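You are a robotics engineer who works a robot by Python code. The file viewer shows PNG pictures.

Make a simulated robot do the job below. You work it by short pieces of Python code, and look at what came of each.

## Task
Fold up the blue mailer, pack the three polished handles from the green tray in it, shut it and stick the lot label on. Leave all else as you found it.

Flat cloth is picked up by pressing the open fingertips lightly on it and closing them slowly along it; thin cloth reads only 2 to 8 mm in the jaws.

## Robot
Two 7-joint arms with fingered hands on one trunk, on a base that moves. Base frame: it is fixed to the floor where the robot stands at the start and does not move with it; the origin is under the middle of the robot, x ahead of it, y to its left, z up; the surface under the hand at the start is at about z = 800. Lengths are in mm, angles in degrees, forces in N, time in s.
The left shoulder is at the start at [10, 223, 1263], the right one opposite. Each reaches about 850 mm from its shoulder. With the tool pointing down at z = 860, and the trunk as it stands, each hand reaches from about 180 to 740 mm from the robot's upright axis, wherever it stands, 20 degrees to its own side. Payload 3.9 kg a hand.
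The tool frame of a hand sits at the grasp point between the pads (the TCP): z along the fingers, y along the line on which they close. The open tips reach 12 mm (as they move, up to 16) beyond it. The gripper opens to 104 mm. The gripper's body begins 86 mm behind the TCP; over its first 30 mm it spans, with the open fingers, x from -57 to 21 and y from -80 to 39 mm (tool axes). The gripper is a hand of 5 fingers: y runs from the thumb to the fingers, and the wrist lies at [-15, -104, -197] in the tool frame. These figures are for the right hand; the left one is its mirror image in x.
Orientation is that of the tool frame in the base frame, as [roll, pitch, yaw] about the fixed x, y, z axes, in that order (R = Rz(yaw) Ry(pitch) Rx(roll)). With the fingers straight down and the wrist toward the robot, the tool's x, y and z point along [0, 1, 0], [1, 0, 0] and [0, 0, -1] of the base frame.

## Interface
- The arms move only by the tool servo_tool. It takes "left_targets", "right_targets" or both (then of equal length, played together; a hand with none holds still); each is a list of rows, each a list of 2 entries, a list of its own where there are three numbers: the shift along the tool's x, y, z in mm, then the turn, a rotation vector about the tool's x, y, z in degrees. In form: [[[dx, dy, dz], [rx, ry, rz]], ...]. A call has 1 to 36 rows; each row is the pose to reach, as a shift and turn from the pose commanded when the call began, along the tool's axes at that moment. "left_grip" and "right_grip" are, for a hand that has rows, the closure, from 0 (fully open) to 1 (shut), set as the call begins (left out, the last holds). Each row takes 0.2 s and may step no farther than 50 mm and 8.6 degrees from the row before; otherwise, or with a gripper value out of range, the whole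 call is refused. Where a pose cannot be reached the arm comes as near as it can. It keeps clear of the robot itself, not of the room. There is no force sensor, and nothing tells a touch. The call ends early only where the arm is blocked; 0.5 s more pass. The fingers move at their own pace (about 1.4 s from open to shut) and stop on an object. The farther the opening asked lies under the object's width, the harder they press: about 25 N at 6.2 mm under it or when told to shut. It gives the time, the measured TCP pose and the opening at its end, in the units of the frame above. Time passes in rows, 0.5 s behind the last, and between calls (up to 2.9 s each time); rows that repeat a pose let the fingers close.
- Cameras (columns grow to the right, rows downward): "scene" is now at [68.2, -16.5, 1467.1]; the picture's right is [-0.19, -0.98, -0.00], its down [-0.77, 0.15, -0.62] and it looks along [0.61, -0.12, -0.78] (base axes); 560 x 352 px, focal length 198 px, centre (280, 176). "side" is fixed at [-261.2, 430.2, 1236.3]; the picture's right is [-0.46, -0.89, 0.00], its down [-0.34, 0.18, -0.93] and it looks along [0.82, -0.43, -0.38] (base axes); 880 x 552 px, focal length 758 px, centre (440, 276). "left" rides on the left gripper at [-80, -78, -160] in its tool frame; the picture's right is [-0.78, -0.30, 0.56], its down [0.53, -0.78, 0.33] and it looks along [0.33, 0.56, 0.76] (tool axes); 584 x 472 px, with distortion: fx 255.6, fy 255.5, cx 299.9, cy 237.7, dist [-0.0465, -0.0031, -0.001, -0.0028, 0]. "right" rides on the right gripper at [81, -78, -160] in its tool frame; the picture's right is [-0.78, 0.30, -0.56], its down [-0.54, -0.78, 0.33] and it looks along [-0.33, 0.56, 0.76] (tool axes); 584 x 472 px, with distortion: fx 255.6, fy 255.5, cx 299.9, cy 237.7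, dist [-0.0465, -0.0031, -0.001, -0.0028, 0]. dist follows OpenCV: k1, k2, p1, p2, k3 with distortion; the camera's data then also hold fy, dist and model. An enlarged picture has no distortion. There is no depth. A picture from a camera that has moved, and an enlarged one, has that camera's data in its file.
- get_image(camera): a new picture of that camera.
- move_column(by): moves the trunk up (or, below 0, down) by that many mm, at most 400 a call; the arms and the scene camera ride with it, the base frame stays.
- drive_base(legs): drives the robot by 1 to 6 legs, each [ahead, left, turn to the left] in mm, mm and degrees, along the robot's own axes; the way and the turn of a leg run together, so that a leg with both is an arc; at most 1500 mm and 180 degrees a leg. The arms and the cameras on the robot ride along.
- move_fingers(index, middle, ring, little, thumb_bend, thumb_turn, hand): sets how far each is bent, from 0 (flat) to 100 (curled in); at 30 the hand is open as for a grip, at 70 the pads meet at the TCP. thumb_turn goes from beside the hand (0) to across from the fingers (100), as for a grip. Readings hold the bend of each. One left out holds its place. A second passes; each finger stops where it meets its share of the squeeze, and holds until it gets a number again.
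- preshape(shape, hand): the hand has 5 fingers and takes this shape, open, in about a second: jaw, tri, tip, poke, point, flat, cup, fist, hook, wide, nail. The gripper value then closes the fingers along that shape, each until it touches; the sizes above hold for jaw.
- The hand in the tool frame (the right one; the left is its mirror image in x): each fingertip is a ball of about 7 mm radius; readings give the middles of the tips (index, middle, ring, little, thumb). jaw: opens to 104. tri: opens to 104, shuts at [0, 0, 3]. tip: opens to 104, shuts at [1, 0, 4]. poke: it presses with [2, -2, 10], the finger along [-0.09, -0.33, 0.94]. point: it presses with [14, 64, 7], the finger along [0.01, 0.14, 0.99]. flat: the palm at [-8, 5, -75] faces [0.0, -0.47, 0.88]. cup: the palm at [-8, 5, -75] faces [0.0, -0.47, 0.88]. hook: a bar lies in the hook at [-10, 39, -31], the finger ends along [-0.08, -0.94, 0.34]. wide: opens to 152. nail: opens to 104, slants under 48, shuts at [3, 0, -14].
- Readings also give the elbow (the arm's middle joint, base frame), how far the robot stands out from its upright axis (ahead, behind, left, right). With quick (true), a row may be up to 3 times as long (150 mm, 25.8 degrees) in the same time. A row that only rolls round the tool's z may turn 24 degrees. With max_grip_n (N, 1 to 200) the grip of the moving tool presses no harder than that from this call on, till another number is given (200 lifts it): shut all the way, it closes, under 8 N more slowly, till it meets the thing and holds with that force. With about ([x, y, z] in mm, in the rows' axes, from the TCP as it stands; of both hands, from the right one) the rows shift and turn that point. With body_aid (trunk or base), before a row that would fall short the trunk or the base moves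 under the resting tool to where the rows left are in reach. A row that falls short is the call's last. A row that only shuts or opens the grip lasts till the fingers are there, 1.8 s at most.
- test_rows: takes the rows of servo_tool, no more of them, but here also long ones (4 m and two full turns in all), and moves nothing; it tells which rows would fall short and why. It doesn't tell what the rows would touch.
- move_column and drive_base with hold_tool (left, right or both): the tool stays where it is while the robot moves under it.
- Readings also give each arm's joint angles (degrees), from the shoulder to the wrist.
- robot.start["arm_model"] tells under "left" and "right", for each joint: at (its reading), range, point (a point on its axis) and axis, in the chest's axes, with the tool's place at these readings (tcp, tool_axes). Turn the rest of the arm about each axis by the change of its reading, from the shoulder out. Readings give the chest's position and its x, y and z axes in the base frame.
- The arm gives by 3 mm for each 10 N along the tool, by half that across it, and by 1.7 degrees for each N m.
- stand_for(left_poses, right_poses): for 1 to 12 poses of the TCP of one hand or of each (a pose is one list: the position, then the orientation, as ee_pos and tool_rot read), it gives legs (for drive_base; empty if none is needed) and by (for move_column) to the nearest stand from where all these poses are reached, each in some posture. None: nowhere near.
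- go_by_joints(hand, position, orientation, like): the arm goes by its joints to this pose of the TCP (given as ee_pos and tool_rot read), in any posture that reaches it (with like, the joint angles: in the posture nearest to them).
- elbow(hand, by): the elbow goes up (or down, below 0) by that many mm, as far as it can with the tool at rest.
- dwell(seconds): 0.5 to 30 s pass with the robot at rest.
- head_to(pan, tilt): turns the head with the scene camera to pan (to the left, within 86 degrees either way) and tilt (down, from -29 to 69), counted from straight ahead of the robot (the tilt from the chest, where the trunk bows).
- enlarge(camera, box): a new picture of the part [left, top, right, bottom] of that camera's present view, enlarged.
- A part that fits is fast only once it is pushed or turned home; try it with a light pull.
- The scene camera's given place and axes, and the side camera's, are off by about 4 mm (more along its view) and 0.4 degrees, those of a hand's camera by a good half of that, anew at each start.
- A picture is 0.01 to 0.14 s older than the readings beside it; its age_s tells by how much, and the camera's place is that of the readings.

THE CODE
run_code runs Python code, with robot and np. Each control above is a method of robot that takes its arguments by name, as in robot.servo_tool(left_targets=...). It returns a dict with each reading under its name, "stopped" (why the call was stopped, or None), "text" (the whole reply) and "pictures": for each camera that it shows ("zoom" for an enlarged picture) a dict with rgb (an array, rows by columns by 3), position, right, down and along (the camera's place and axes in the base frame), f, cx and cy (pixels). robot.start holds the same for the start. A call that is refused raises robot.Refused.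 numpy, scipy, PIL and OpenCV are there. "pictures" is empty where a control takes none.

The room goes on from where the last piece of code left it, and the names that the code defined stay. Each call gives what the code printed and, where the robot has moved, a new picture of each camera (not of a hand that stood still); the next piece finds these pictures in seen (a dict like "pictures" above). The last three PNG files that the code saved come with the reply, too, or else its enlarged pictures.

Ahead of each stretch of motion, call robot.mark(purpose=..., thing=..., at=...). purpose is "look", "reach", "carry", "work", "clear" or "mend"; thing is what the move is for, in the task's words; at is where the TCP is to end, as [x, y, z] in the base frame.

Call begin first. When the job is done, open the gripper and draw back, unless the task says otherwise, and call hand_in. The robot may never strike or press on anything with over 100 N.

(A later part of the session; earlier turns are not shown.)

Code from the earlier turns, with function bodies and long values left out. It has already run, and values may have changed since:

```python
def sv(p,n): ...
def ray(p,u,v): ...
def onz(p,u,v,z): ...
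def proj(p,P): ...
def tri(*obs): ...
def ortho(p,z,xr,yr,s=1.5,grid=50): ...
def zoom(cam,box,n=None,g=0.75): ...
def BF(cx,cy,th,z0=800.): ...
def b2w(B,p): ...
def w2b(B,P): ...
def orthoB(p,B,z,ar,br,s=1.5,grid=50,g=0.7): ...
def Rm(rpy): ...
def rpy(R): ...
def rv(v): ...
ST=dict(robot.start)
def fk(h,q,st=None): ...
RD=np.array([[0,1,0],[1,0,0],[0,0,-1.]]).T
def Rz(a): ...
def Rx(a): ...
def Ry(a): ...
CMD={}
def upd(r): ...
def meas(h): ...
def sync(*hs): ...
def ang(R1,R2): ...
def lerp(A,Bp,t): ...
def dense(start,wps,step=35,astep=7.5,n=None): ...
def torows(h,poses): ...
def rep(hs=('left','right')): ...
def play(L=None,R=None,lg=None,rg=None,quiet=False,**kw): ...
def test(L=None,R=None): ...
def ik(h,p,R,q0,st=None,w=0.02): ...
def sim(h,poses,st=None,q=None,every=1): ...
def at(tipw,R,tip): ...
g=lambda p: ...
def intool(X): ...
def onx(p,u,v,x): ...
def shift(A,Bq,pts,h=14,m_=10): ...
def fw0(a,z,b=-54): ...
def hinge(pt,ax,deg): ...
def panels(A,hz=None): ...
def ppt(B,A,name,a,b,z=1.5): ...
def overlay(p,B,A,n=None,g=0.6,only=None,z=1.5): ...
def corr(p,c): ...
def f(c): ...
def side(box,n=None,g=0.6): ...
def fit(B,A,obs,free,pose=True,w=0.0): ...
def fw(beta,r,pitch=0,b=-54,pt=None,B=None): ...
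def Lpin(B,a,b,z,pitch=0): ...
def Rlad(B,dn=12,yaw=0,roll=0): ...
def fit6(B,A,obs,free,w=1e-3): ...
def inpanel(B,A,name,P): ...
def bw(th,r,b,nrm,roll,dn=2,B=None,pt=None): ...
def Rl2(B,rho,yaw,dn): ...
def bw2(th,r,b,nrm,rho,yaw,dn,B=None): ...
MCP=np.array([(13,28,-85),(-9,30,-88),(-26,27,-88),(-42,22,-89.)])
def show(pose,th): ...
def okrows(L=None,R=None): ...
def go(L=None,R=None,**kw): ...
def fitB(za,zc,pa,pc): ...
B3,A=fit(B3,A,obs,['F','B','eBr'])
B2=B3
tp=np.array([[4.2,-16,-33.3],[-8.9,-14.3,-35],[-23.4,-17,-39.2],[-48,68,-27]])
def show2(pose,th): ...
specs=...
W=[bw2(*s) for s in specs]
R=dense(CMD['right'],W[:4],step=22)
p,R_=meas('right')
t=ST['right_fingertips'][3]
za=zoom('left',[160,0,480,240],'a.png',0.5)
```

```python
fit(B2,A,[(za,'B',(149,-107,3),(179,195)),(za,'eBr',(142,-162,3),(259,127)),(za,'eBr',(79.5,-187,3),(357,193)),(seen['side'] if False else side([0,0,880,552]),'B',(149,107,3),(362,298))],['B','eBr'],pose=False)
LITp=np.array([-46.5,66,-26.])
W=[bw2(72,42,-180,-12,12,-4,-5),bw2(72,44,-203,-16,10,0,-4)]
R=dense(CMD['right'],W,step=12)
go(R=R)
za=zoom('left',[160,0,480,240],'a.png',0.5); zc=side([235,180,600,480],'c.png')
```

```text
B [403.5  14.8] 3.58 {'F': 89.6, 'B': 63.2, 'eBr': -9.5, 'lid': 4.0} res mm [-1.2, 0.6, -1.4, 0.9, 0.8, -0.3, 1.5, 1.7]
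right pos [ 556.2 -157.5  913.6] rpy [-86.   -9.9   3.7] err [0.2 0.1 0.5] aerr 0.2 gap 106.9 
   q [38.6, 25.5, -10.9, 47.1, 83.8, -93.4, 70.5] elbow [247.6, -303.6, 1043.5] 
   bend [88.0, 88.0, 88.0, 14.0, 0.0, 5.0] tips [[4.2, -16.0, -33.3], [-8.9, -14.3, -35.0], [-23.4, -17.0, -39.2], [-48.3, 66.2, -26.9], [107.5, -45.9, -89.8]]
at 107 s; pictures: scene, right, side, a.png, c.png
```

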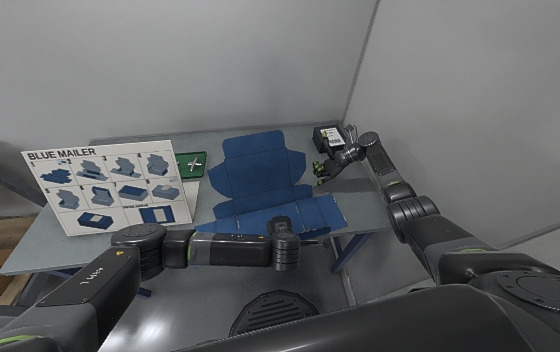

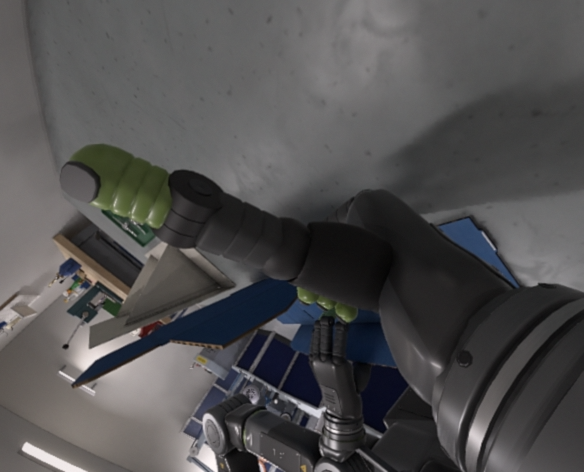

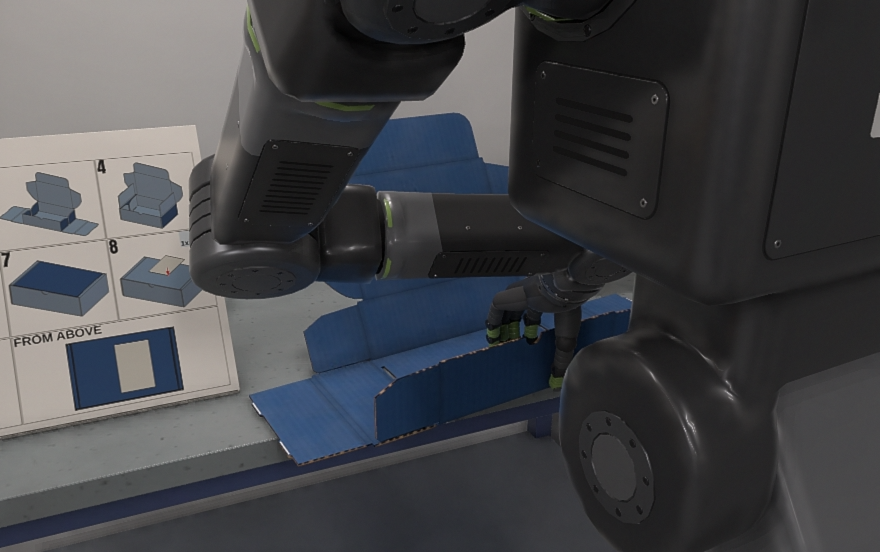

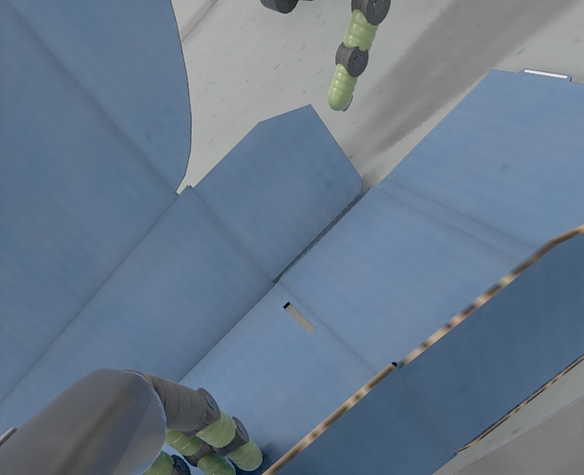

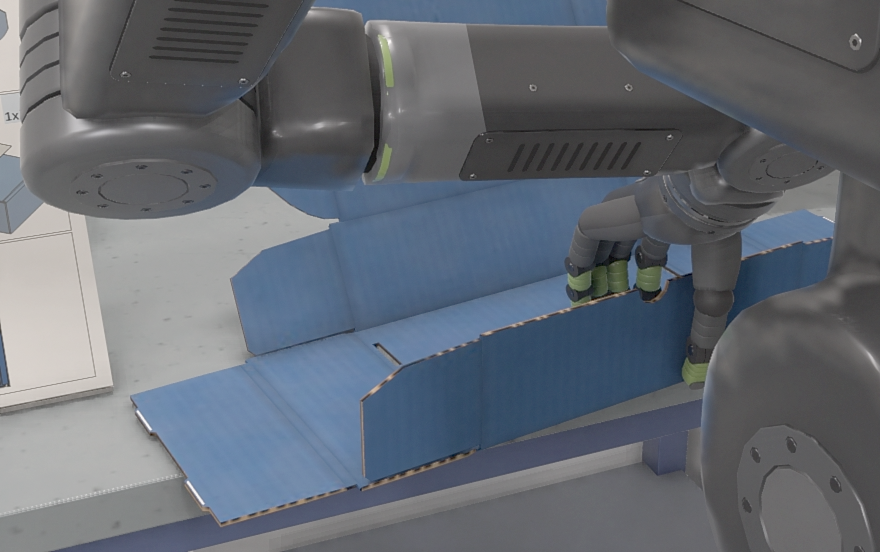

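```python
obs=[(za,'base',(56,-111.5,3),(286,304)),(za,'base',(24,-111.5,3),(312,332)),(za,'B',(149,-107,3),(178,195)),(za,'eBr',(129,-187,3),(310,104)),(za,'eBr',(142,-162,3),(260,122)),(za,'eBr',(79.5,-187,3),(365,187)),(za,'Ir',(71,-264.5,3),(492,70)),(za,'F',(-148,-114.5,1.5),(394,364)),
(zc,'Il',(71,264.5,3),(131,398)),(zc,'Il',(-71,264.5,3),(220,523)),(zc,'B',(149,107,3),(340,219)),(zc,'eBl',(129,187,3),(231,280)),(zc,'base',(56,111.5,3),(376,345)),(zc,'F',(-148,114.5,1.5),(481,334))]
B3,A=fit(B3,A,obs,['F','B','eBr']); B2=B3
LITp=np.array([-48,67,-27.])
specs=[(66,50,-196,-17,4,6,-2),(67,53,-150,-17,1,12,0),(70,56,-92,-13,1,14,0),(85,56,-88,-7,4,14,1),(103,56,-88,-6,6,12,3),(120,56,-88,-6,8,9,5),(135,56,-88,-6,10,6,7)]
W=[bw2(*s) for s in specs]
R=dense(CMD['right'],W[:3],step=22)+dense(W[2],W[3:],step=10)
robot.mark(purpose='work',thing='back wall of the blue mailer',at=R[-1][0].tolist())
go(R=R); rep(['left'])
za=zoom('left',[160,0,480,240],'a.png',0.5); zc=side([235,180,600,480],'c.png')
```

```text
B [405.2  13.2] 3.84 {'F': 89.2, 'B': 61.7, 'eBr': -0.3, 'lid': 4.0} res mm [0.1, -0.4, 0.8, -0.7, -0.0, -1.0, 0.5, 1.0, -0.5, 0.2, 0.6, -0.4, -0.0, 3.4, 0.2, -0.2, 0.0, -0.1, 0.6, 0.7, 0.2, -0.0, 0.0, -1.4, -0.4, -1.7, 0.6, -0.7]
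right pos [487.  -30.3 922.3] rpy [-97.2 -10.8  10.3] err [3.5 0.8 4.1] aerr 0.9 gap 106.9 
   q [24.4, 22.0, -17.0, 85.9, 72.2, -88.9, 94.8] elbow [189.6, -281.6, 991.0] 
   bend [88.0, 88.0, 88.0, 11.0, 0.0, 5.0] tips [[4.2, -16.0, -33.3], [-8.9, -14.3, -35.0], [-23.4, -17.0, -39.2], [-50.0, 70.5, -28.8], [107.5, -45.9, -89.8]]
left pos [350.7 -23.  814.1] rpy [178.8   0.3  84.5] err [-1.4 -1.3  8.1] aerr 1.3 gap 57.8 
   q [49.6, 6.8, -101.6, 102.6, 9.1, -90.0, 98.2] elbow [292.9, 300.8, 1050.2] 
   bend [45.0, 45.0, 49.0, 49.0, 50.0, 100.0] tips [[-5.9, 39.7, 4.1], [9.8, 40.4, 3.1], [26.7, 35.3, 0.2], [42.3, 37.0, -12.2], [0.1, -31.7, 3.1]]
at 111 s; pictures: scene, right, side, a.png, c.png
```

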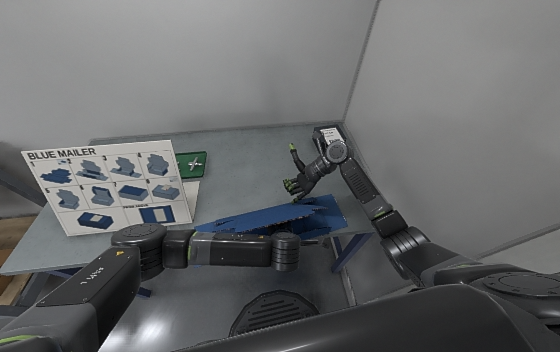

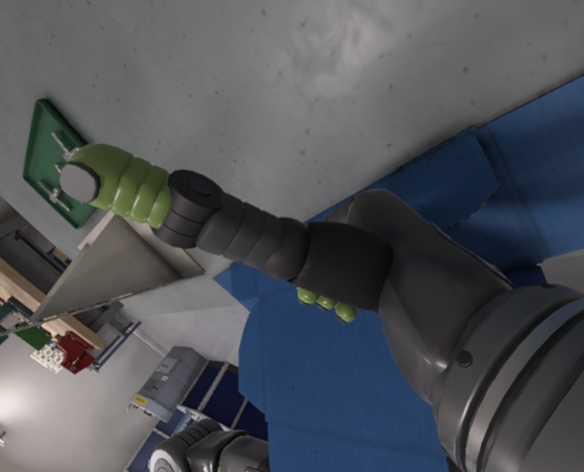

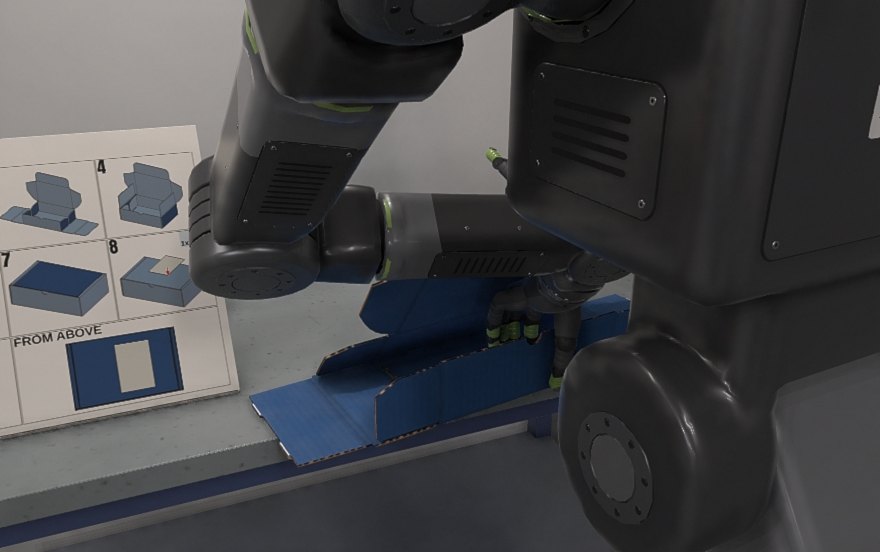

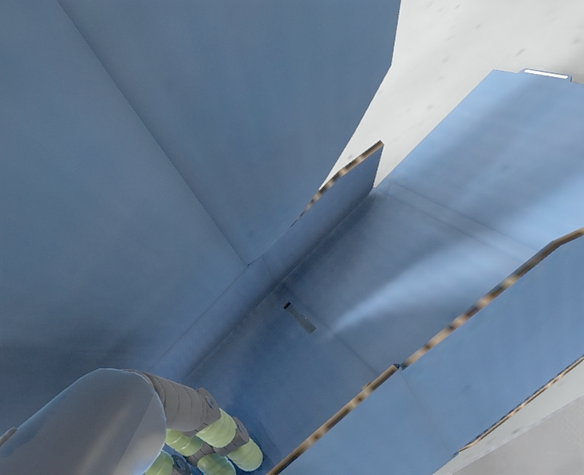

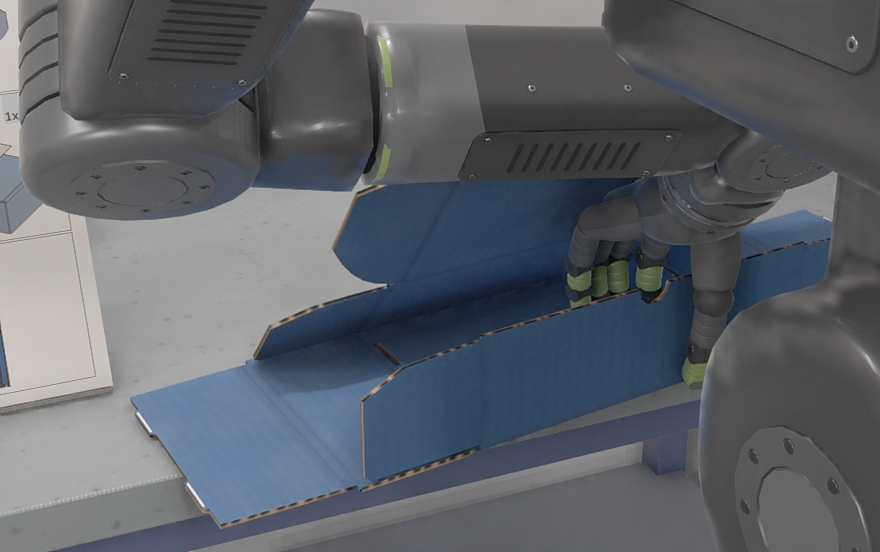

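```python
fit(B2,{'B':130},[(za,'eBr',(129,-187,3),(383,146)),(za,'B',(149,-107,3),(248,264)),(zc,'B',(149,107,3),(388,285)),(zc,'eBl',(129,187,3),(270,327)),(zc,'fll',(213,168.5,3),(335,247))],['B','eBr','lid'],pose=False)
W=[bw2(115,56,-88,-8,8,10,4),bw2(95,56,-90,-14,4,13,2),bw2(80,56,-100,-22,0,13,0)]
R=dense(CMD['right'],W,step=12)
robot.mark(purpose='clear',thing='back wall of the blue mailer',at=R[-1][0].tolist())
go(R=R)
za=zoom('left',[160,0,480,240],'a.png',0.5); zc=side([235,180,600,480],'c.png')
```

```text
B [405.2  13.2] 3.84 {'B': 130.3, 'eBr': 1.1, 'lid': -3.9} res mm [0.6, -0.5, -0.5, 0.1, 7.3, -2.8, -0.2, -0.0, -1.9, 0.8]
right pos [561.5 -38.9 920.5] rpy [-89.8   0.   17. ] err [1.7 0.6 0.4] aerr 0.3 gap 106.9 
   q [50.4, 13.4, -21.7, 37.2, 76.4, -98.6, 76.4] elbow [305.8, -230.6, 1075.7] 
   bend [88.0, 88.0, 88.0, 4.0, 0.0, 5.0] tips [[4.2, -16.0, -33.3], [-8.9, -14.3, -35.0], [-23.4, -17.0, -39.2], [-57.9, 72.6, -32.6], [107.5, -45.9, -89.8]]
at 113 s; pictures: scene, right, side, a.png, c.png
```

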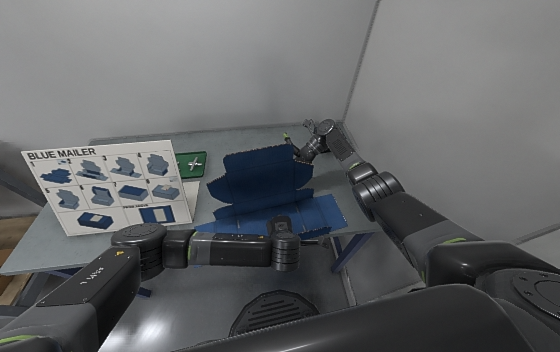

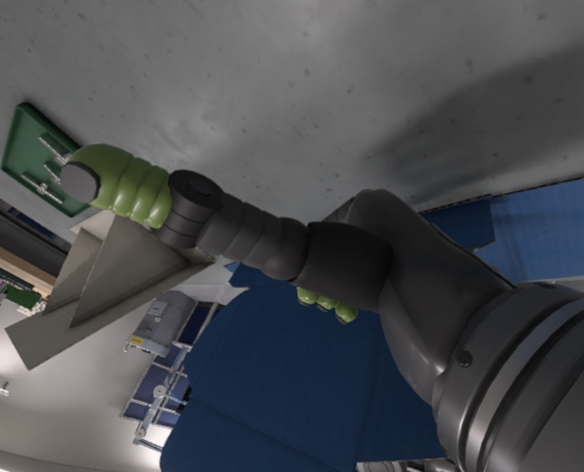

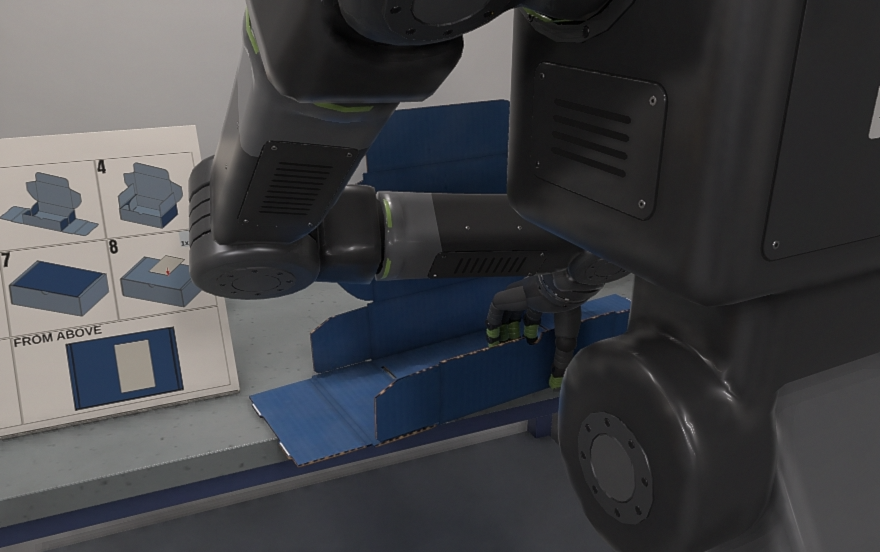

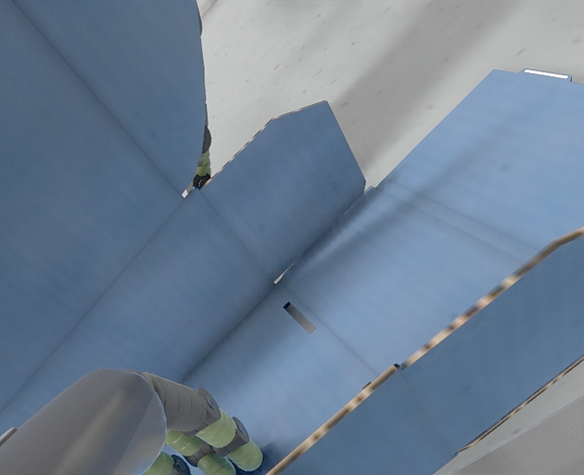

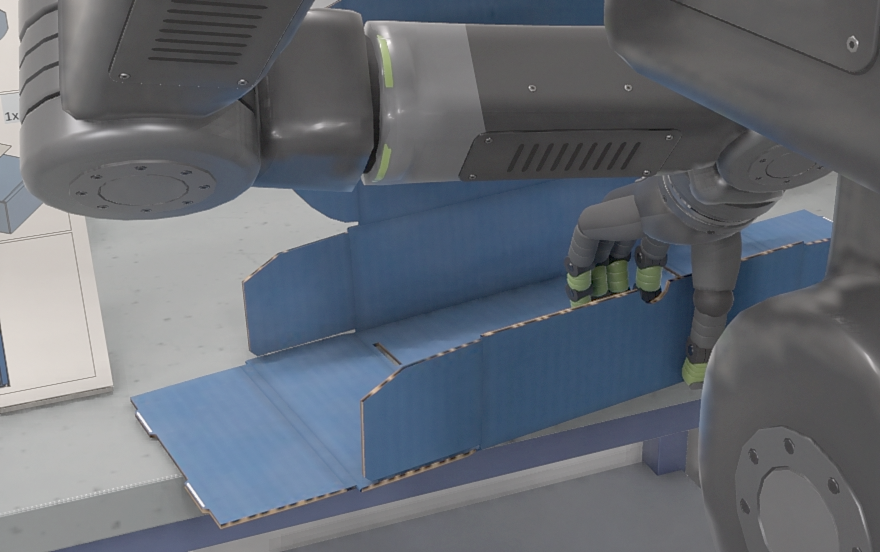

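```python
obs=[(za,'base',(56,-111.5,3),(286,304)),(za,'base',(24,-111.5,3),(312,332)),(za,'B',(149,-107,3),(184,197)),(za,'eBr',(129,-187,3),(326,101)),(za,'eBr',(142,-162,3),(272,119)),(za,'eBr',(79.5,-187,3),(366,186)),(za,'Ir',(71,-264.5,3),(492,70)),(za,'F',(-148,-114.5,1.5),(396,366)),
(zc,'Il',(71,264.5,3),(131,398)),(zc,'Il',(-71,264.5,3),(221,525)),(zc,'B',(149,107,3),(358,222)),(zc,'eBl',(129,187,3),(243,282)),(zc,'base',(56,111.5,3),(376,345)),(zc,'F',(-148,114.5,1.5),(482,335))]
zb=zoom('scene',[185,125,365,260],'b.png',0.7)
B3,A=fit(B3,A,obs,['F','B','eBr']); B2=B3
A['lid']=0; A['flr']=10
overlay(zb,B2,A,'b.png');
p,R_=meas('right'); t=ST['right_fingertips'][3]; print(inpanel(B2,A,'B',p+R_@np.array(t)).round(1)-[76.5,0,0])
```

```text
B [405.2  13.1] 3.85 {'F': 88.5, 'B': 84.3, 'eBr': -0.7, 'lid': 4.0} res mm [0.1, -0.4, 0.9, -0.7, -0.2, -0.1, -0.6, -0.2, 0.3, -0.6, 0.4, 0.3, 0.1, 3.4, 0.4, -0.3, 0.1, -0.0, 0.2, -0.3, 0.6, 0.3, -0.1, -0.1, -0.4, -1.7, 0.5, -0.8]
[  48.  -107.1  -20.1]
at 113 s; pictures: b.png
```

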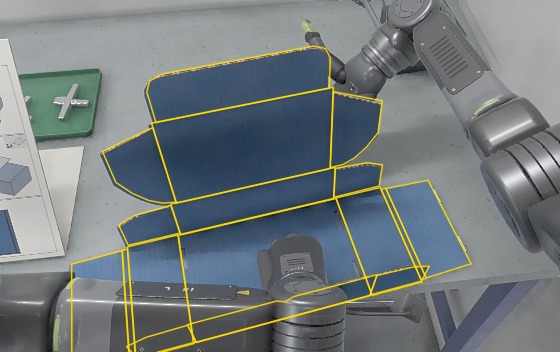

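```python
LITp=np.array(ST['right_fingertips'][3])
W=[bw2(84,24,-100,-17,2,12,0),bw2(84,24,-101,-7,3,10,0),bw2(84,24,-102,9,4,6,0)]
R=dense(CMD['right'],W[:1],step=14)+dense(W[0],W[1:],step=7)
robot.mark(purpose='work',thing='blue mailer',at=R[-1][0].tolist())
go(R=R); rep(['left'])
za=zoom('left',[160,0,480,240],'a.png',0.5); zc=side([235,180,600,480],'c.png'); zb=zoom('scene',[185,125,365,260],'b.png',0.7)
```

```text
right pos [531.1 -43.4 904.3] rpy [-89.8  -4.6   9.8] err [ 0.7 -0.8  1.1] aerr 0.6 gap 106.9 
   q [34.8, 18.0, -16.9, 60.7, 77.4, -92.2, 84.8] elbow [238.9, -260.9, 1016.5] 
   bend [88.0, 88.0, 88.0, 5.0, 0.0, 5.0] tips [[4.2, -16.0, -33.3], [-8.9, -14.3, -35.0], [-23.4, -17.0, -39.2], [-56.6, 72.0, -31.8], [107.5, -45.9, -89.8]]
left pos [350.9 -23.  814.1] rpy [178.8   0.3  84.5] err [-1.2 -1.3  8.1] aerr 1.3 gap 57.8 
   q [49.6, 6.8, -101.6, 102.7, 9.1, -90.1, 98.2] elbow [292.9, 300.8, 1050.2] 
   bend [45.0, 45.0, 49.0, 49.0, 50.0, 100.0] tips [[-5.9, 39.7, 4.1], [11.4, 39.2, 2.6], [26.7, 35.3, 0.2], [42.3, 37.0, -12.2], [0.1, -31.7, 3.1]]
at 115 s; pictures: scene, right, side, a.png, c.png, b.png
```

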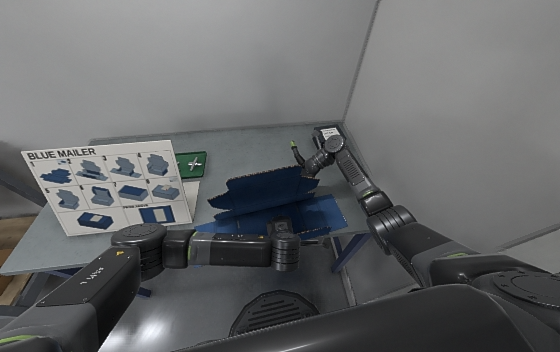

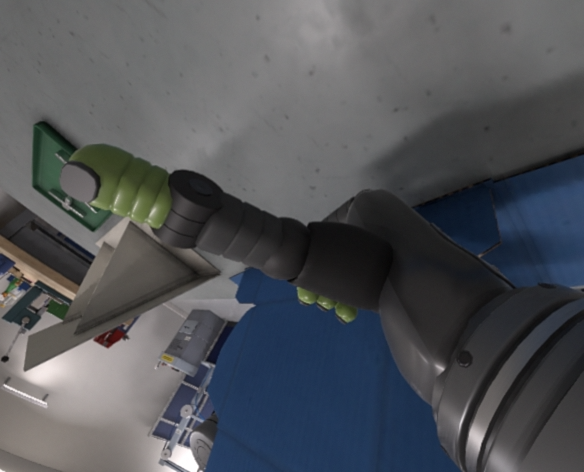

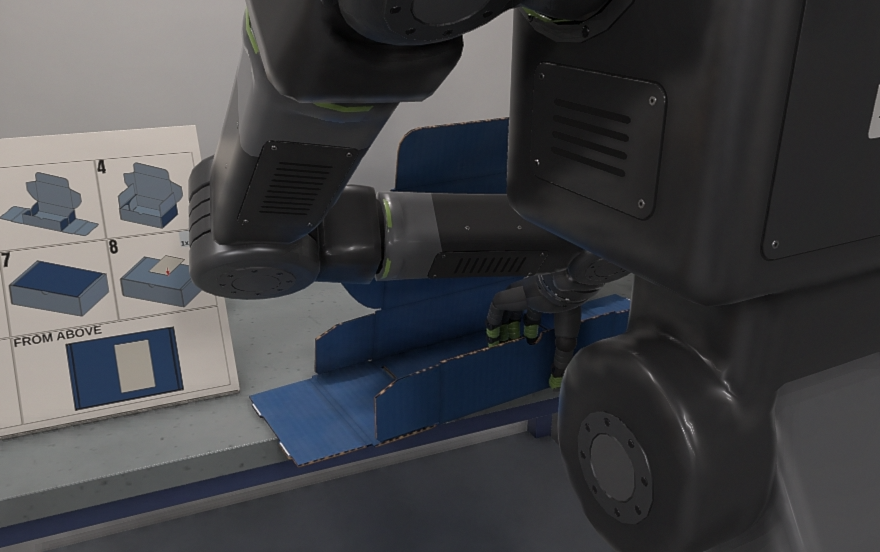

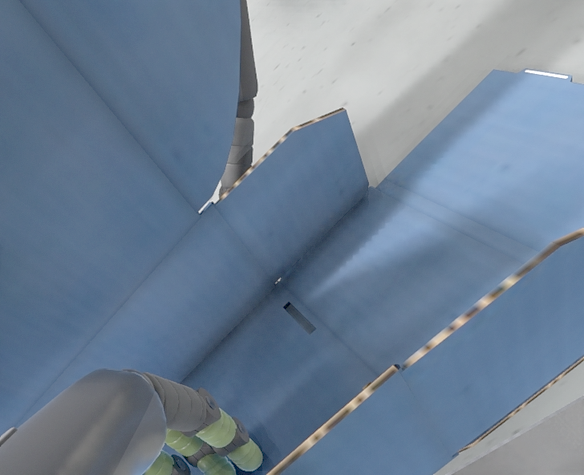

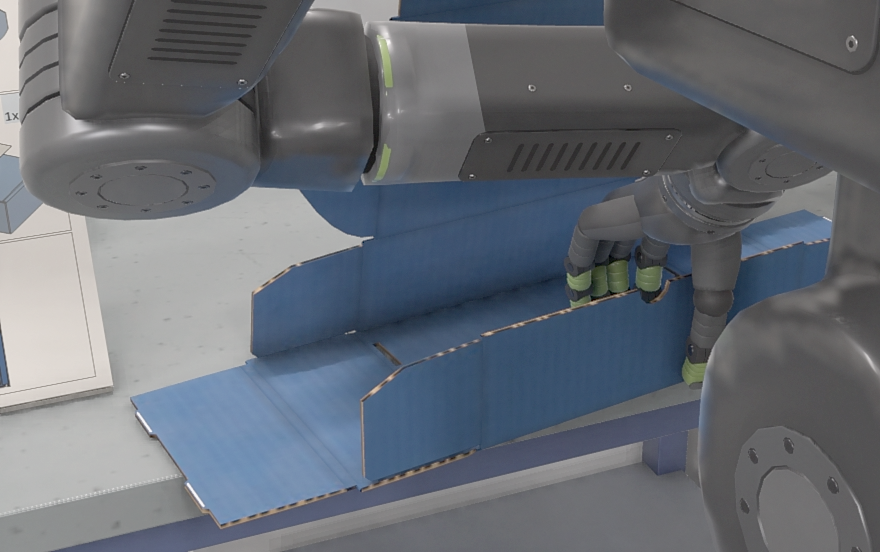

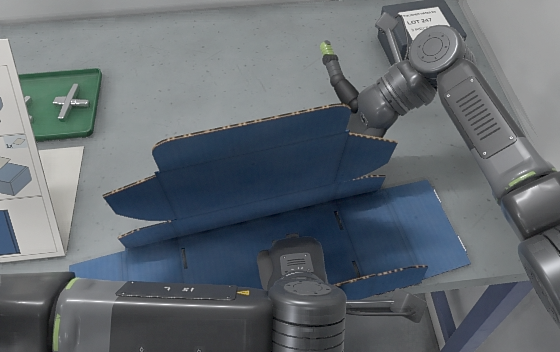

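```python
def Rdn(B,yaw,pitch=0,roll=0): return B['R']@Rz(yaw)@Ry(-pitch)@Rx(roll)@RD
B4=BF(398,-10,-4.5)
PT=np.array([14,63,0.])
Rpre=at(b2w(B4,[100,-205,110]),Rdn(B4,40),PT)
W=[bw2(84,40,-105,-18,2,12,0),bw2(84,60,-200,-18,8,4,6)]
R1=dense(CMD['right'],W,step=22)
R2=dense(W[-1],[Rpre],step=25,astep=8)
print(len(R1),len(R2))
for p,R_ in R2[::3]: print(w2b(B2,p+R_@LITp).round(0),w2b(B2,p+R_@np.array([107,-46,-90])).round(0),w2b(B2,p+R_@np.array([81,-78,-160])).round(0),(p+R_@np.array([-15,-104,-197])).round(0))
sim('right',R1+R2,every=4); okrows(R=R1+R2)
```

```text
6 17
[ 106. -215.   57.] [ 244. -229.  216.] [ 220. -297.  253.] [ 555. -324. 1063.]
[ 117. -254.   58.] [ 207. -209.  243.] [ 192. -277.  286.] [ 542. -327. 1084.]
[ 129. -282.   69.] [ 153. -192.  258.] [ 144. -256.  308.] [ 517. -326. 1102.]
[ 136. -297.   88.] [  86. -183.  258.] [  80. -240.  316.] [ 480. -325. 1114.]
[ 132. -302.  112.] [  12. -187.  242.] [   6. -236.  307.] [ 433. -328. 1118.]
[ 115. -298.  136.] [ -59. -207.  212.] [ -70. -249.  281.] [ 380. -338. 1111.]
0 tcp [550. -40. 911.] q [ 44.  15. -19.  47.  77. -96.  79.] e 0.0 0.0 elb [ 278. -244. 1047.] wr [ 579. -236. 1015.]
4 tcp [ 562. -113.  931.] q [ 42.  23. -16.  54.  77. -96.  80.] e 0.0 0.0 elb [ 262. -287. 1050.] wr [ 564. -303. 1049.]
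8 tcp [ 541. -157.  931.] q [ 40.  29. -18.  62.  74. -95.  62.] e 0.0 0.0 elb [ 246. -319. 1055.] wr [ 548. -327. 1078.]
12 tcp [ 512. -190.  925.] q [ 36.  36. -21.  75.  71. -92.  41.] e 0.0 0.0 elb [ 218. -350. 1057.] wr [ 517. -326. 1102.]
16 tcp [ 482. -222.  919.] q [ 28.  44. -20.  90.  68. -84.  20.] e 0.0 0.0 elb [ 174. -387. 1060.] wr [ 465. -326. 1117.]
20 tcp [ 453. -254.  913.] q [ 14.  53. -15. 104.  67. -69.  -2.] e 0.0 0.0 elb [ 112. -424. 1075.] wr [ 398. -334. 1115.]
22 tcp [ 438. -270.  910.] q [  4.  58. -11. 110.  68. -59. -16.] e 0.0 0.0 elb [  76. -441. 1090.] wr [ 362. -343. 1107.]
at 115 s; pictures: scene, side
```

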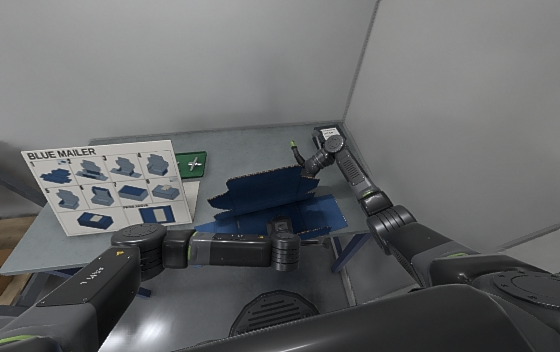

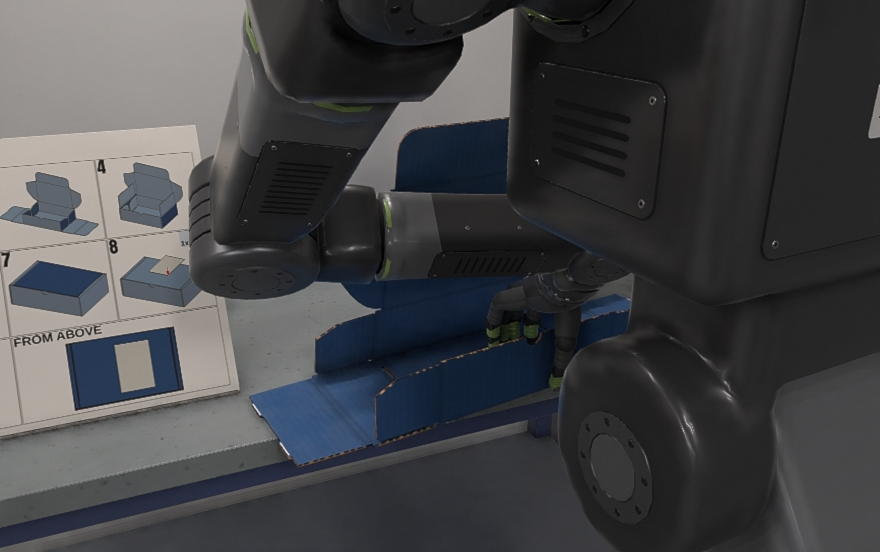

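```python
RLq=B2['R']@Rz(-3)@RD
g0=(b2w(B2,[-77,-36,34]),RLq)
L=[CMD['left']]*2+dense(CMD['left'],[(b2w(B2,[-62,-36,24]),CMD['left'][1]),g0],n=4)
robot.mark(purpose='reach',thing='front wall of the blue mailer',at=g0[0].tolist())
go(L,R1)
play(L=[CMD['left']],lg=1.0,quiet=True)
g1=(b2w(B4,[-77,-36,36]),B4['R']@Rz(-3-4)@RD)
robot.mark(purpose='carry',thing='blue mailer',at=g1[0].tolist())
go(L=dense(CMD['left'],[g1],n=5))
za=zoom('left',[160,0,584,300],'a.png',0.5); zc=side([235,180,600,480],'c.png'); zb=zoom('scene',[185,125,385,270],'b.png',0.7)
```

```text
left pos [330.6 -25.9 836.3] rpy [ 1.799e+02 -1.000e-01  9.100e+01] err [-0.1  2.1  2.3] aerr 0.2 gap 82.2 
   q [48.6, 3.7, -99.6, 105.7, 10.8, -100.5, 102.4] elbow [286.4, 284.3, 1042.6] 
   bend [39.0, 39.0, 39.0, 40.0, 39.0, 99.0] tips [[-6.1, 47.2, 4.5], [11.3, 48.5, 3.9], [26.7, 47.9, -0.2], [41.8, 47.9, -15.1], [0.3, -48.3, 2.5]]
right pos [ 562.9 -132.   938.3] rpy [-95.8  -8.    8. ] err [-0.2  1.3  2.4] aerr 0.3 gap 106.9 
   q [40.8, 26.4, -16.7, 58.0, 78.6, -94.5, 81.8] elbow [255.8, -302.7, 1048.6] 
   bend [88.0, 88.0, 88.0, 4.0, 0.0, 5.0] tips [[4.2, -16.0, -33.3], [-8.9, -14.3, -35.0], [-23.4, -17.0, -39.2], [-57.7, 72.0, -31.7], [107.5, -45.9, -89.8]]
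left pos [317.6 -39.1 837.6] rpy [179.8  -0.2  78.7] err [-0.8  0.7  1.6] aerr 0.3 gap 0.2 
   q [50.6, 4.8, -102.3, 108.4, 10.8, -93.9, 95.5] elbow [294.7, 289.8, 1047.7] 
   bend [69.0, 71.0, 73.0, 72.0, 70.0, 100.0] tips [[-5.8, 6.9, 5.4], [10.7, 1.2, 2.3], [26.8, -2.0, -1.2], [42.7, 1.3, -11.7], [-3.2, -6.2, 1.9]]
at 122 s; pictures: scene, right, left, side, a.png, c.png, b.png
```

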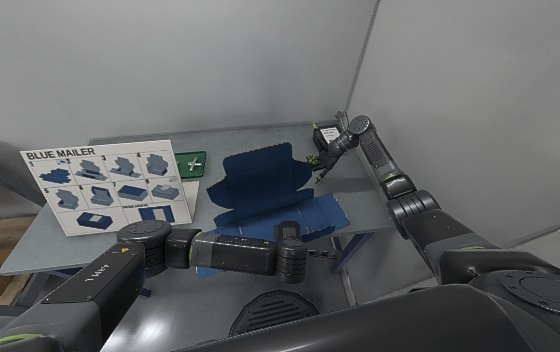

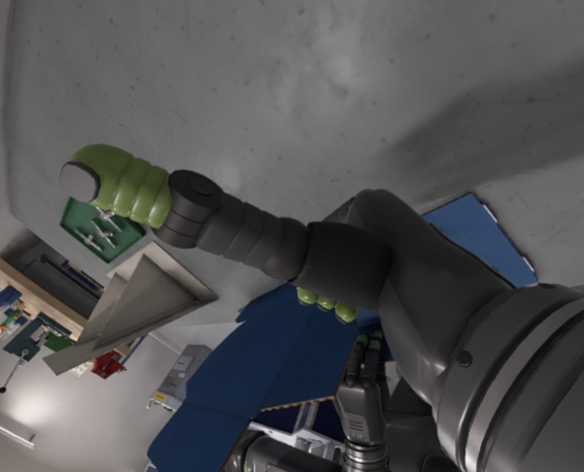

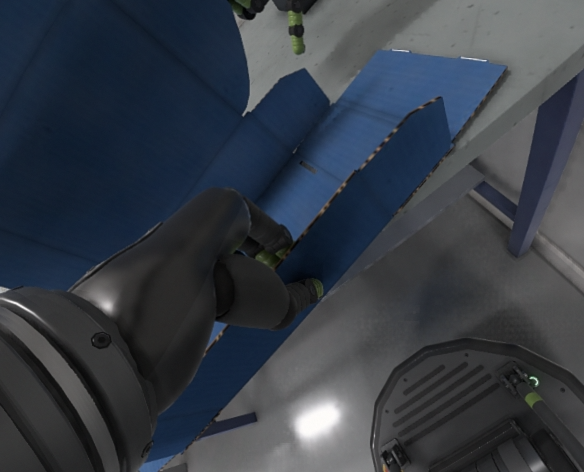

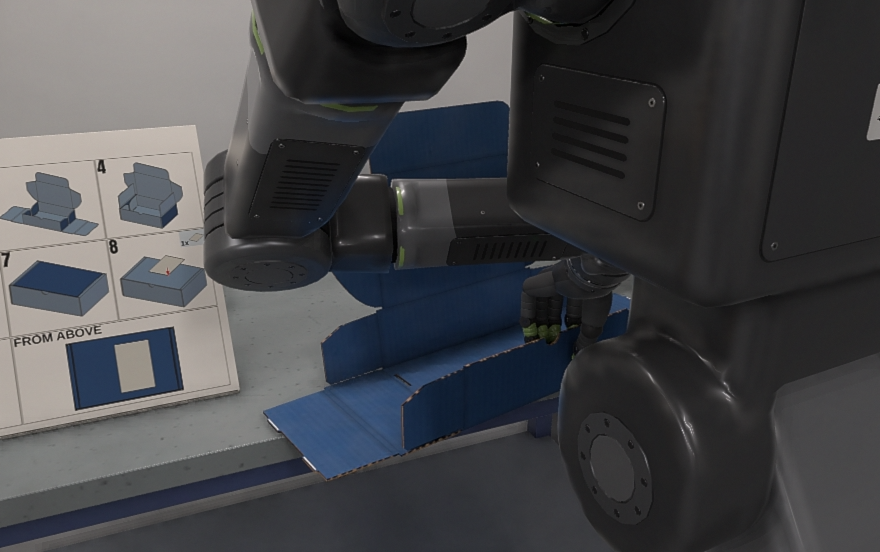

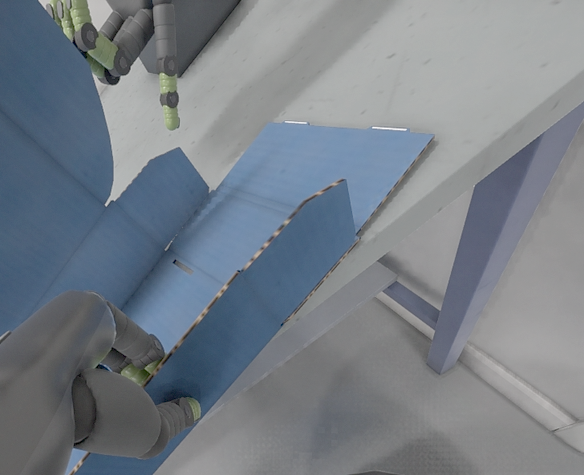

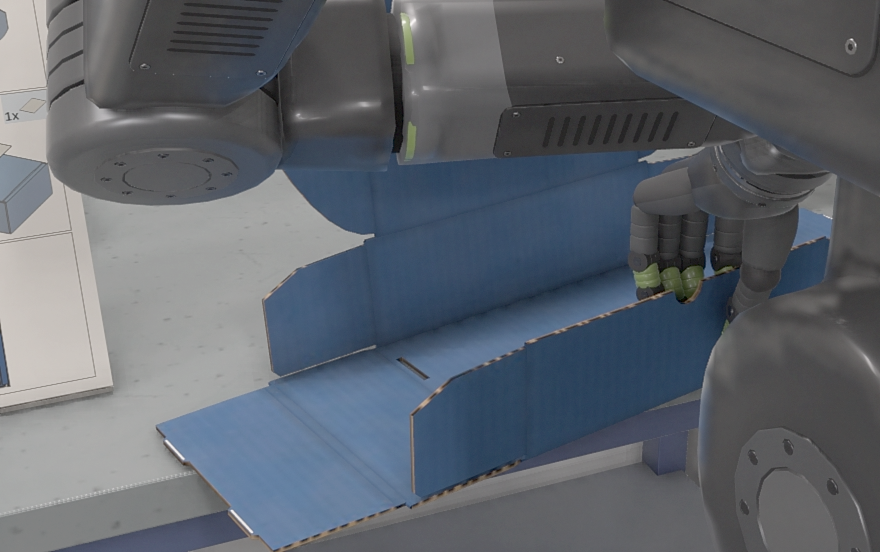

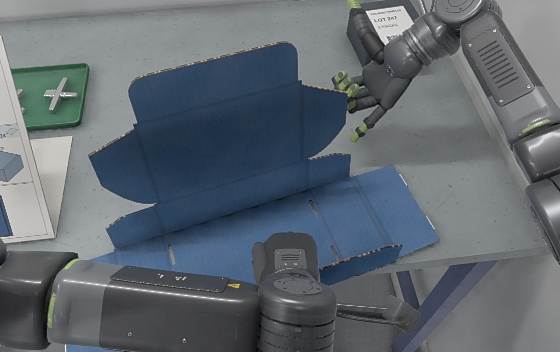

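```python
obs=[(za,'base',(56,-111.5,3),(173,261)),(za,'B',(149,-107,3),(106,206)),(za,'eBr',(129,-187,3),(179,147)),(za,'Ir',(71,-264.5,3),(269,122)),(za,'Ir',(-71,-264.5,3),(434,135)),(za,'F',(-148,-114.5,1.5),(239,271)),
(zc,'Il',(71,264.5,3),(156,427)),(zc,'Il',(-71,264.5,3),(273,549)),(zc,'B',(149,107,3),(375,235)),(zc,'eBl',(129,187,3),(263,300)),(zc,'base',(56,111.5,3),(399,359)),(zc,'F',(-148,114.5,1.5),(526,344))]
B3,A=fit(B3,A,obs,['F','B'])
pw=w2b(B3,CMD['left'][0]); print(pw)
g1=(b2w(B4,pw),Rz(B4['th']-B3['th'])@CMD['left'][1])
robot.mark(purpose='carry',thing='blue mailer',at=g1[0].tolist())
go(L=dense(CMD['left'],[g1],n=5))
za=zoom('left',[160,0,584,300],'a.png',0.5); zc=side([235,180,600,480],'c.png'); zb=zoom('scene',[185,125,385,270],'b.png',0.7)
```

```text
B [390.5   4.1] 8.23 {'F': 91.0, 'B': 81.2, 'eBr': -0.7, 'lid': 0.0, 'flr': 10.0} res mm [1.3, -1.1, 0.0, -1.0, -0.2, -1.0, -0.6, 2.2, -0.5, 3.6, 0.5, -0.6, 0.7, -1.4, 1.2, 2.0, 0.5, -0.7, 0.5, -0.5, 0.0, -1.3, 0.2, -0.6]
[-77.59399383 -33.20054423  36.        ]
left pos [317.2 -35.5 837.2] rpy [ 1.797e+02 -1.000e-01  6.600e+01] err [-0.8  1.5  1.2] aerr 0.4 gap 0.2 
   q [54.3, 8.6, -104.9, 111.1, 12.4, -83.7, 88.0] elbow [306.9, 312.0, 1070.8] 
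   bend [69.0, 71.0, 73.0, 72.0, 71.0, 100.0] tips [[-6.1, 6.7, 4.6], [10.7, 1.2, 2.3], [27.0, -1.4, -2.2], [42.7, 1.3, -11.7], [-2.0, -5.0, 2.2]]
at 123 s; pictures: scene, left, side, a.png, c.png, b.png
```

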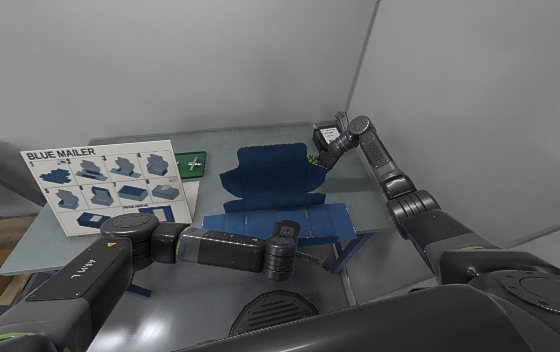

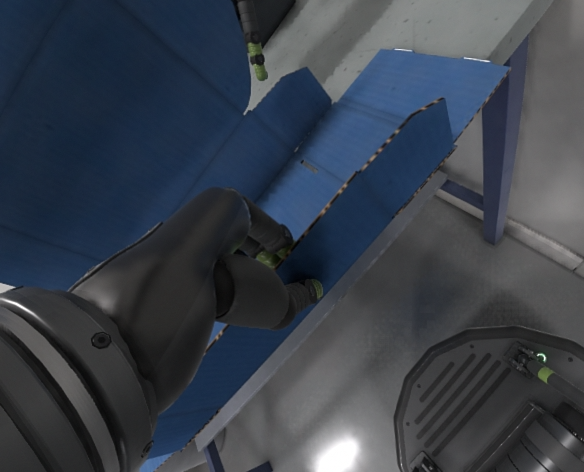

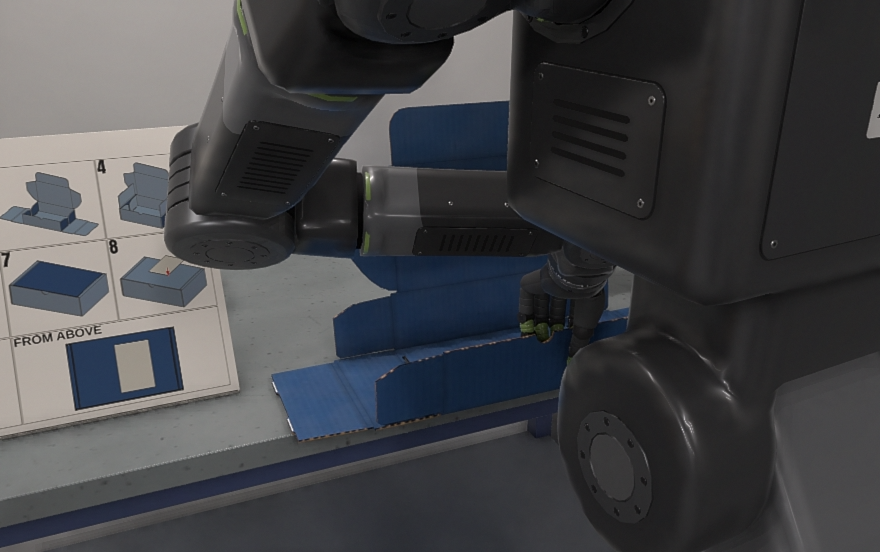

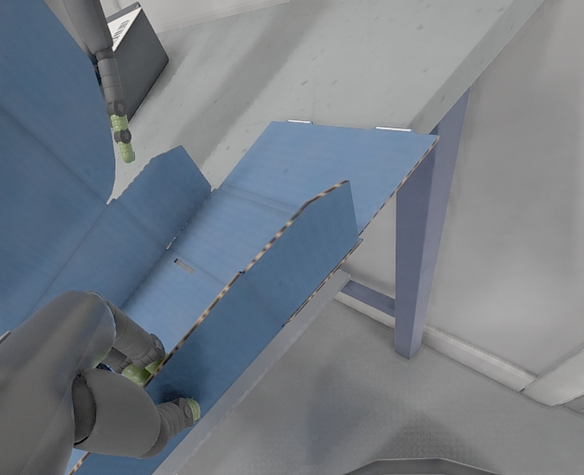

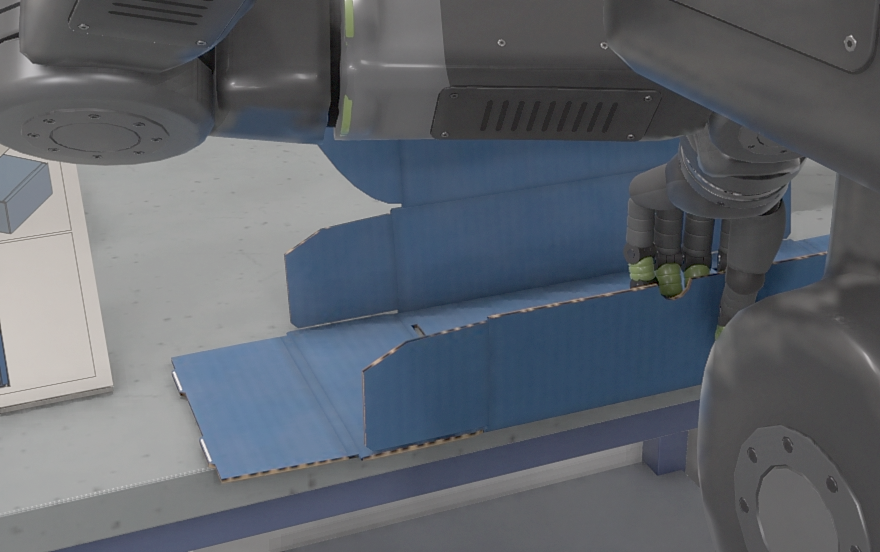

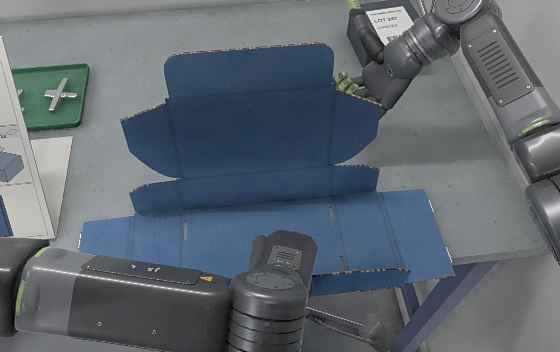

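```python
obs=[(za,'base',(56,-111.5,3),(175,260)),(za,'B',(149,-107,3),(107,204)),(za,'eBr',(129,-187,3),(181,145)),(za,'Ir',(71,-264.5,3),(273,121)),(za,'Ir',(-71,-264.5,3),(438,136)),(za,'F',(-148,-114.5,1.5),(241,272)),
(zc,'Il',(71,264.5,3),(172,359)),(zc,'Il',(-71,264.5,3),(222,475)),(zc,'B',(149,107,3),(403,205)),(zc,'eBl',(129,187,3),(286,255)),(zc,'base',(56,111.5,3),(414,326)),(zc,'F',(-148,114.5,1.5),(488,319))]
B3,A=fit(B3,A,obs,['F','B']); B2=B3
Lh=(b2w(B2,[-4,66,7.5]),Rdn(B2,-90))
L=dense(CMD['left'],[(CMD['left'][0]+[0,0,4],CMD['left'][1]),],n=2)
L+=dense(L[-1],[(b2w(B2,[-72,-25,98]),Rdn(B2,-26)),(b2w(B2,[-25,45,105]),Rdn(B2,-75)),(b2w(B2,[-4,66,65]),Rdn(B2,-90)),(b2w(B2,[-4,66,22]),Rdn(B2,-90))],step=28,astep=8)
L+=dense(L[-1],[Lh],n=2)
R=dense(CMD['right'],[(CMD['right'][0]+[0,-42,10],CMD['right'][1])],n=4)
sim('left',L,every=4)
robot.mark(purpose='reach',thing='base of the blue mailer',at=Lh[0].tolist())
go(L,R,lg=0.08)
```

```text
B [398.4  -9.6] -5.33 {'F': 90.1, 'B': 82.2, 'eBr': -0.7, 'lid': 0.0, 'flr': 10.0} res mm [0.3, -1.5, 0.4, -1.0, 0.3, -1.6, -1.4, 0.5, 0.3, 2.6, 0.2, -0.1, 0.1, -0.9, 0.1, 3.7, 0.2, 0.0, -0.4, -0.3, -0.0, -1.4, 0.2, -0.4]
0 tcp [318. -37. 838.] q [  55.    8. -105.  111.   13.  -83.   88.] e 0.0 0.0 elb [ 309.  310. 1069.] wr [ 229.   20. 1035.]
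4 tcp [331. -19. 899.] q [  64.   15. -101.  120.   24.  -76.   75.] e 0.0 0.0 elb [ 332.  349. 1119.] wr [ 258.   57. 1096.]
8 tcp [365.  22. 903.] q [  79.   27. -109.  115.   47.  -41.   37.] e 0.0 0.0 elb [ 339.  413. 1196.] wr [ 341.  125. 1101.]
12 tcp [401.  57. 849.] q [  75.   27. -110.   95.   97.  -32.  -38.] e 0.0 0.0 elb [ 333.  415. 1179.] wr [ 425.  159. 1046.]
15 tcp [401.  57. 808.] q [  70.   26. -111.   90.   97.  -30.  -43.] e 0.0 0.0 elb [ 329.  405. 1153.] wr [ 425.  159. 1005.]
left pos [399.8  55.5 812.7] rpy [179.2  -0.3  -5.4] err [-0.8 -1.   5.2] aerr 0.9 gap 93.2 
   q [73.6, 24.9, -115.5, 90.6, 102.4, -26.0, -44.9] elbow [335.1, 400.4, 1170.7] 
   bend [33.0, 34.0, 33.0, 35.0, 35.0, 98.0] tips [[-4.7, 53.1, 3.6], [9.6, 53.8, 3.1], [26.8, 55.2, -0.4], [42.4, 52.8, -16.9], [0.2, -55.8, 1.9]]
right pos [ 563.4 -175.4  947.8] rpy [-95.8  -8.    8. ] err [ 0.3 -0.1  1.9] aerr 0.3 gap 106.9 
   q [43.0, 29.2, -15.7, 52.8, 79.6, -97.3, 77.0] elbow [256.8, -316.8, 1064.7] 
   bend [88.0, 88.0, 88.0, 4.0, 0.0, 5.0] tips [[4.2, -16.0, -33.3], [-8.9, -14.3, -35.0], [-23.4, -17.0, -39.2], [-57.7, 72.0, -31.7], [107.5, -45.9, -89.8]]
at 127 s; pictures: scene, right, left, side
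```

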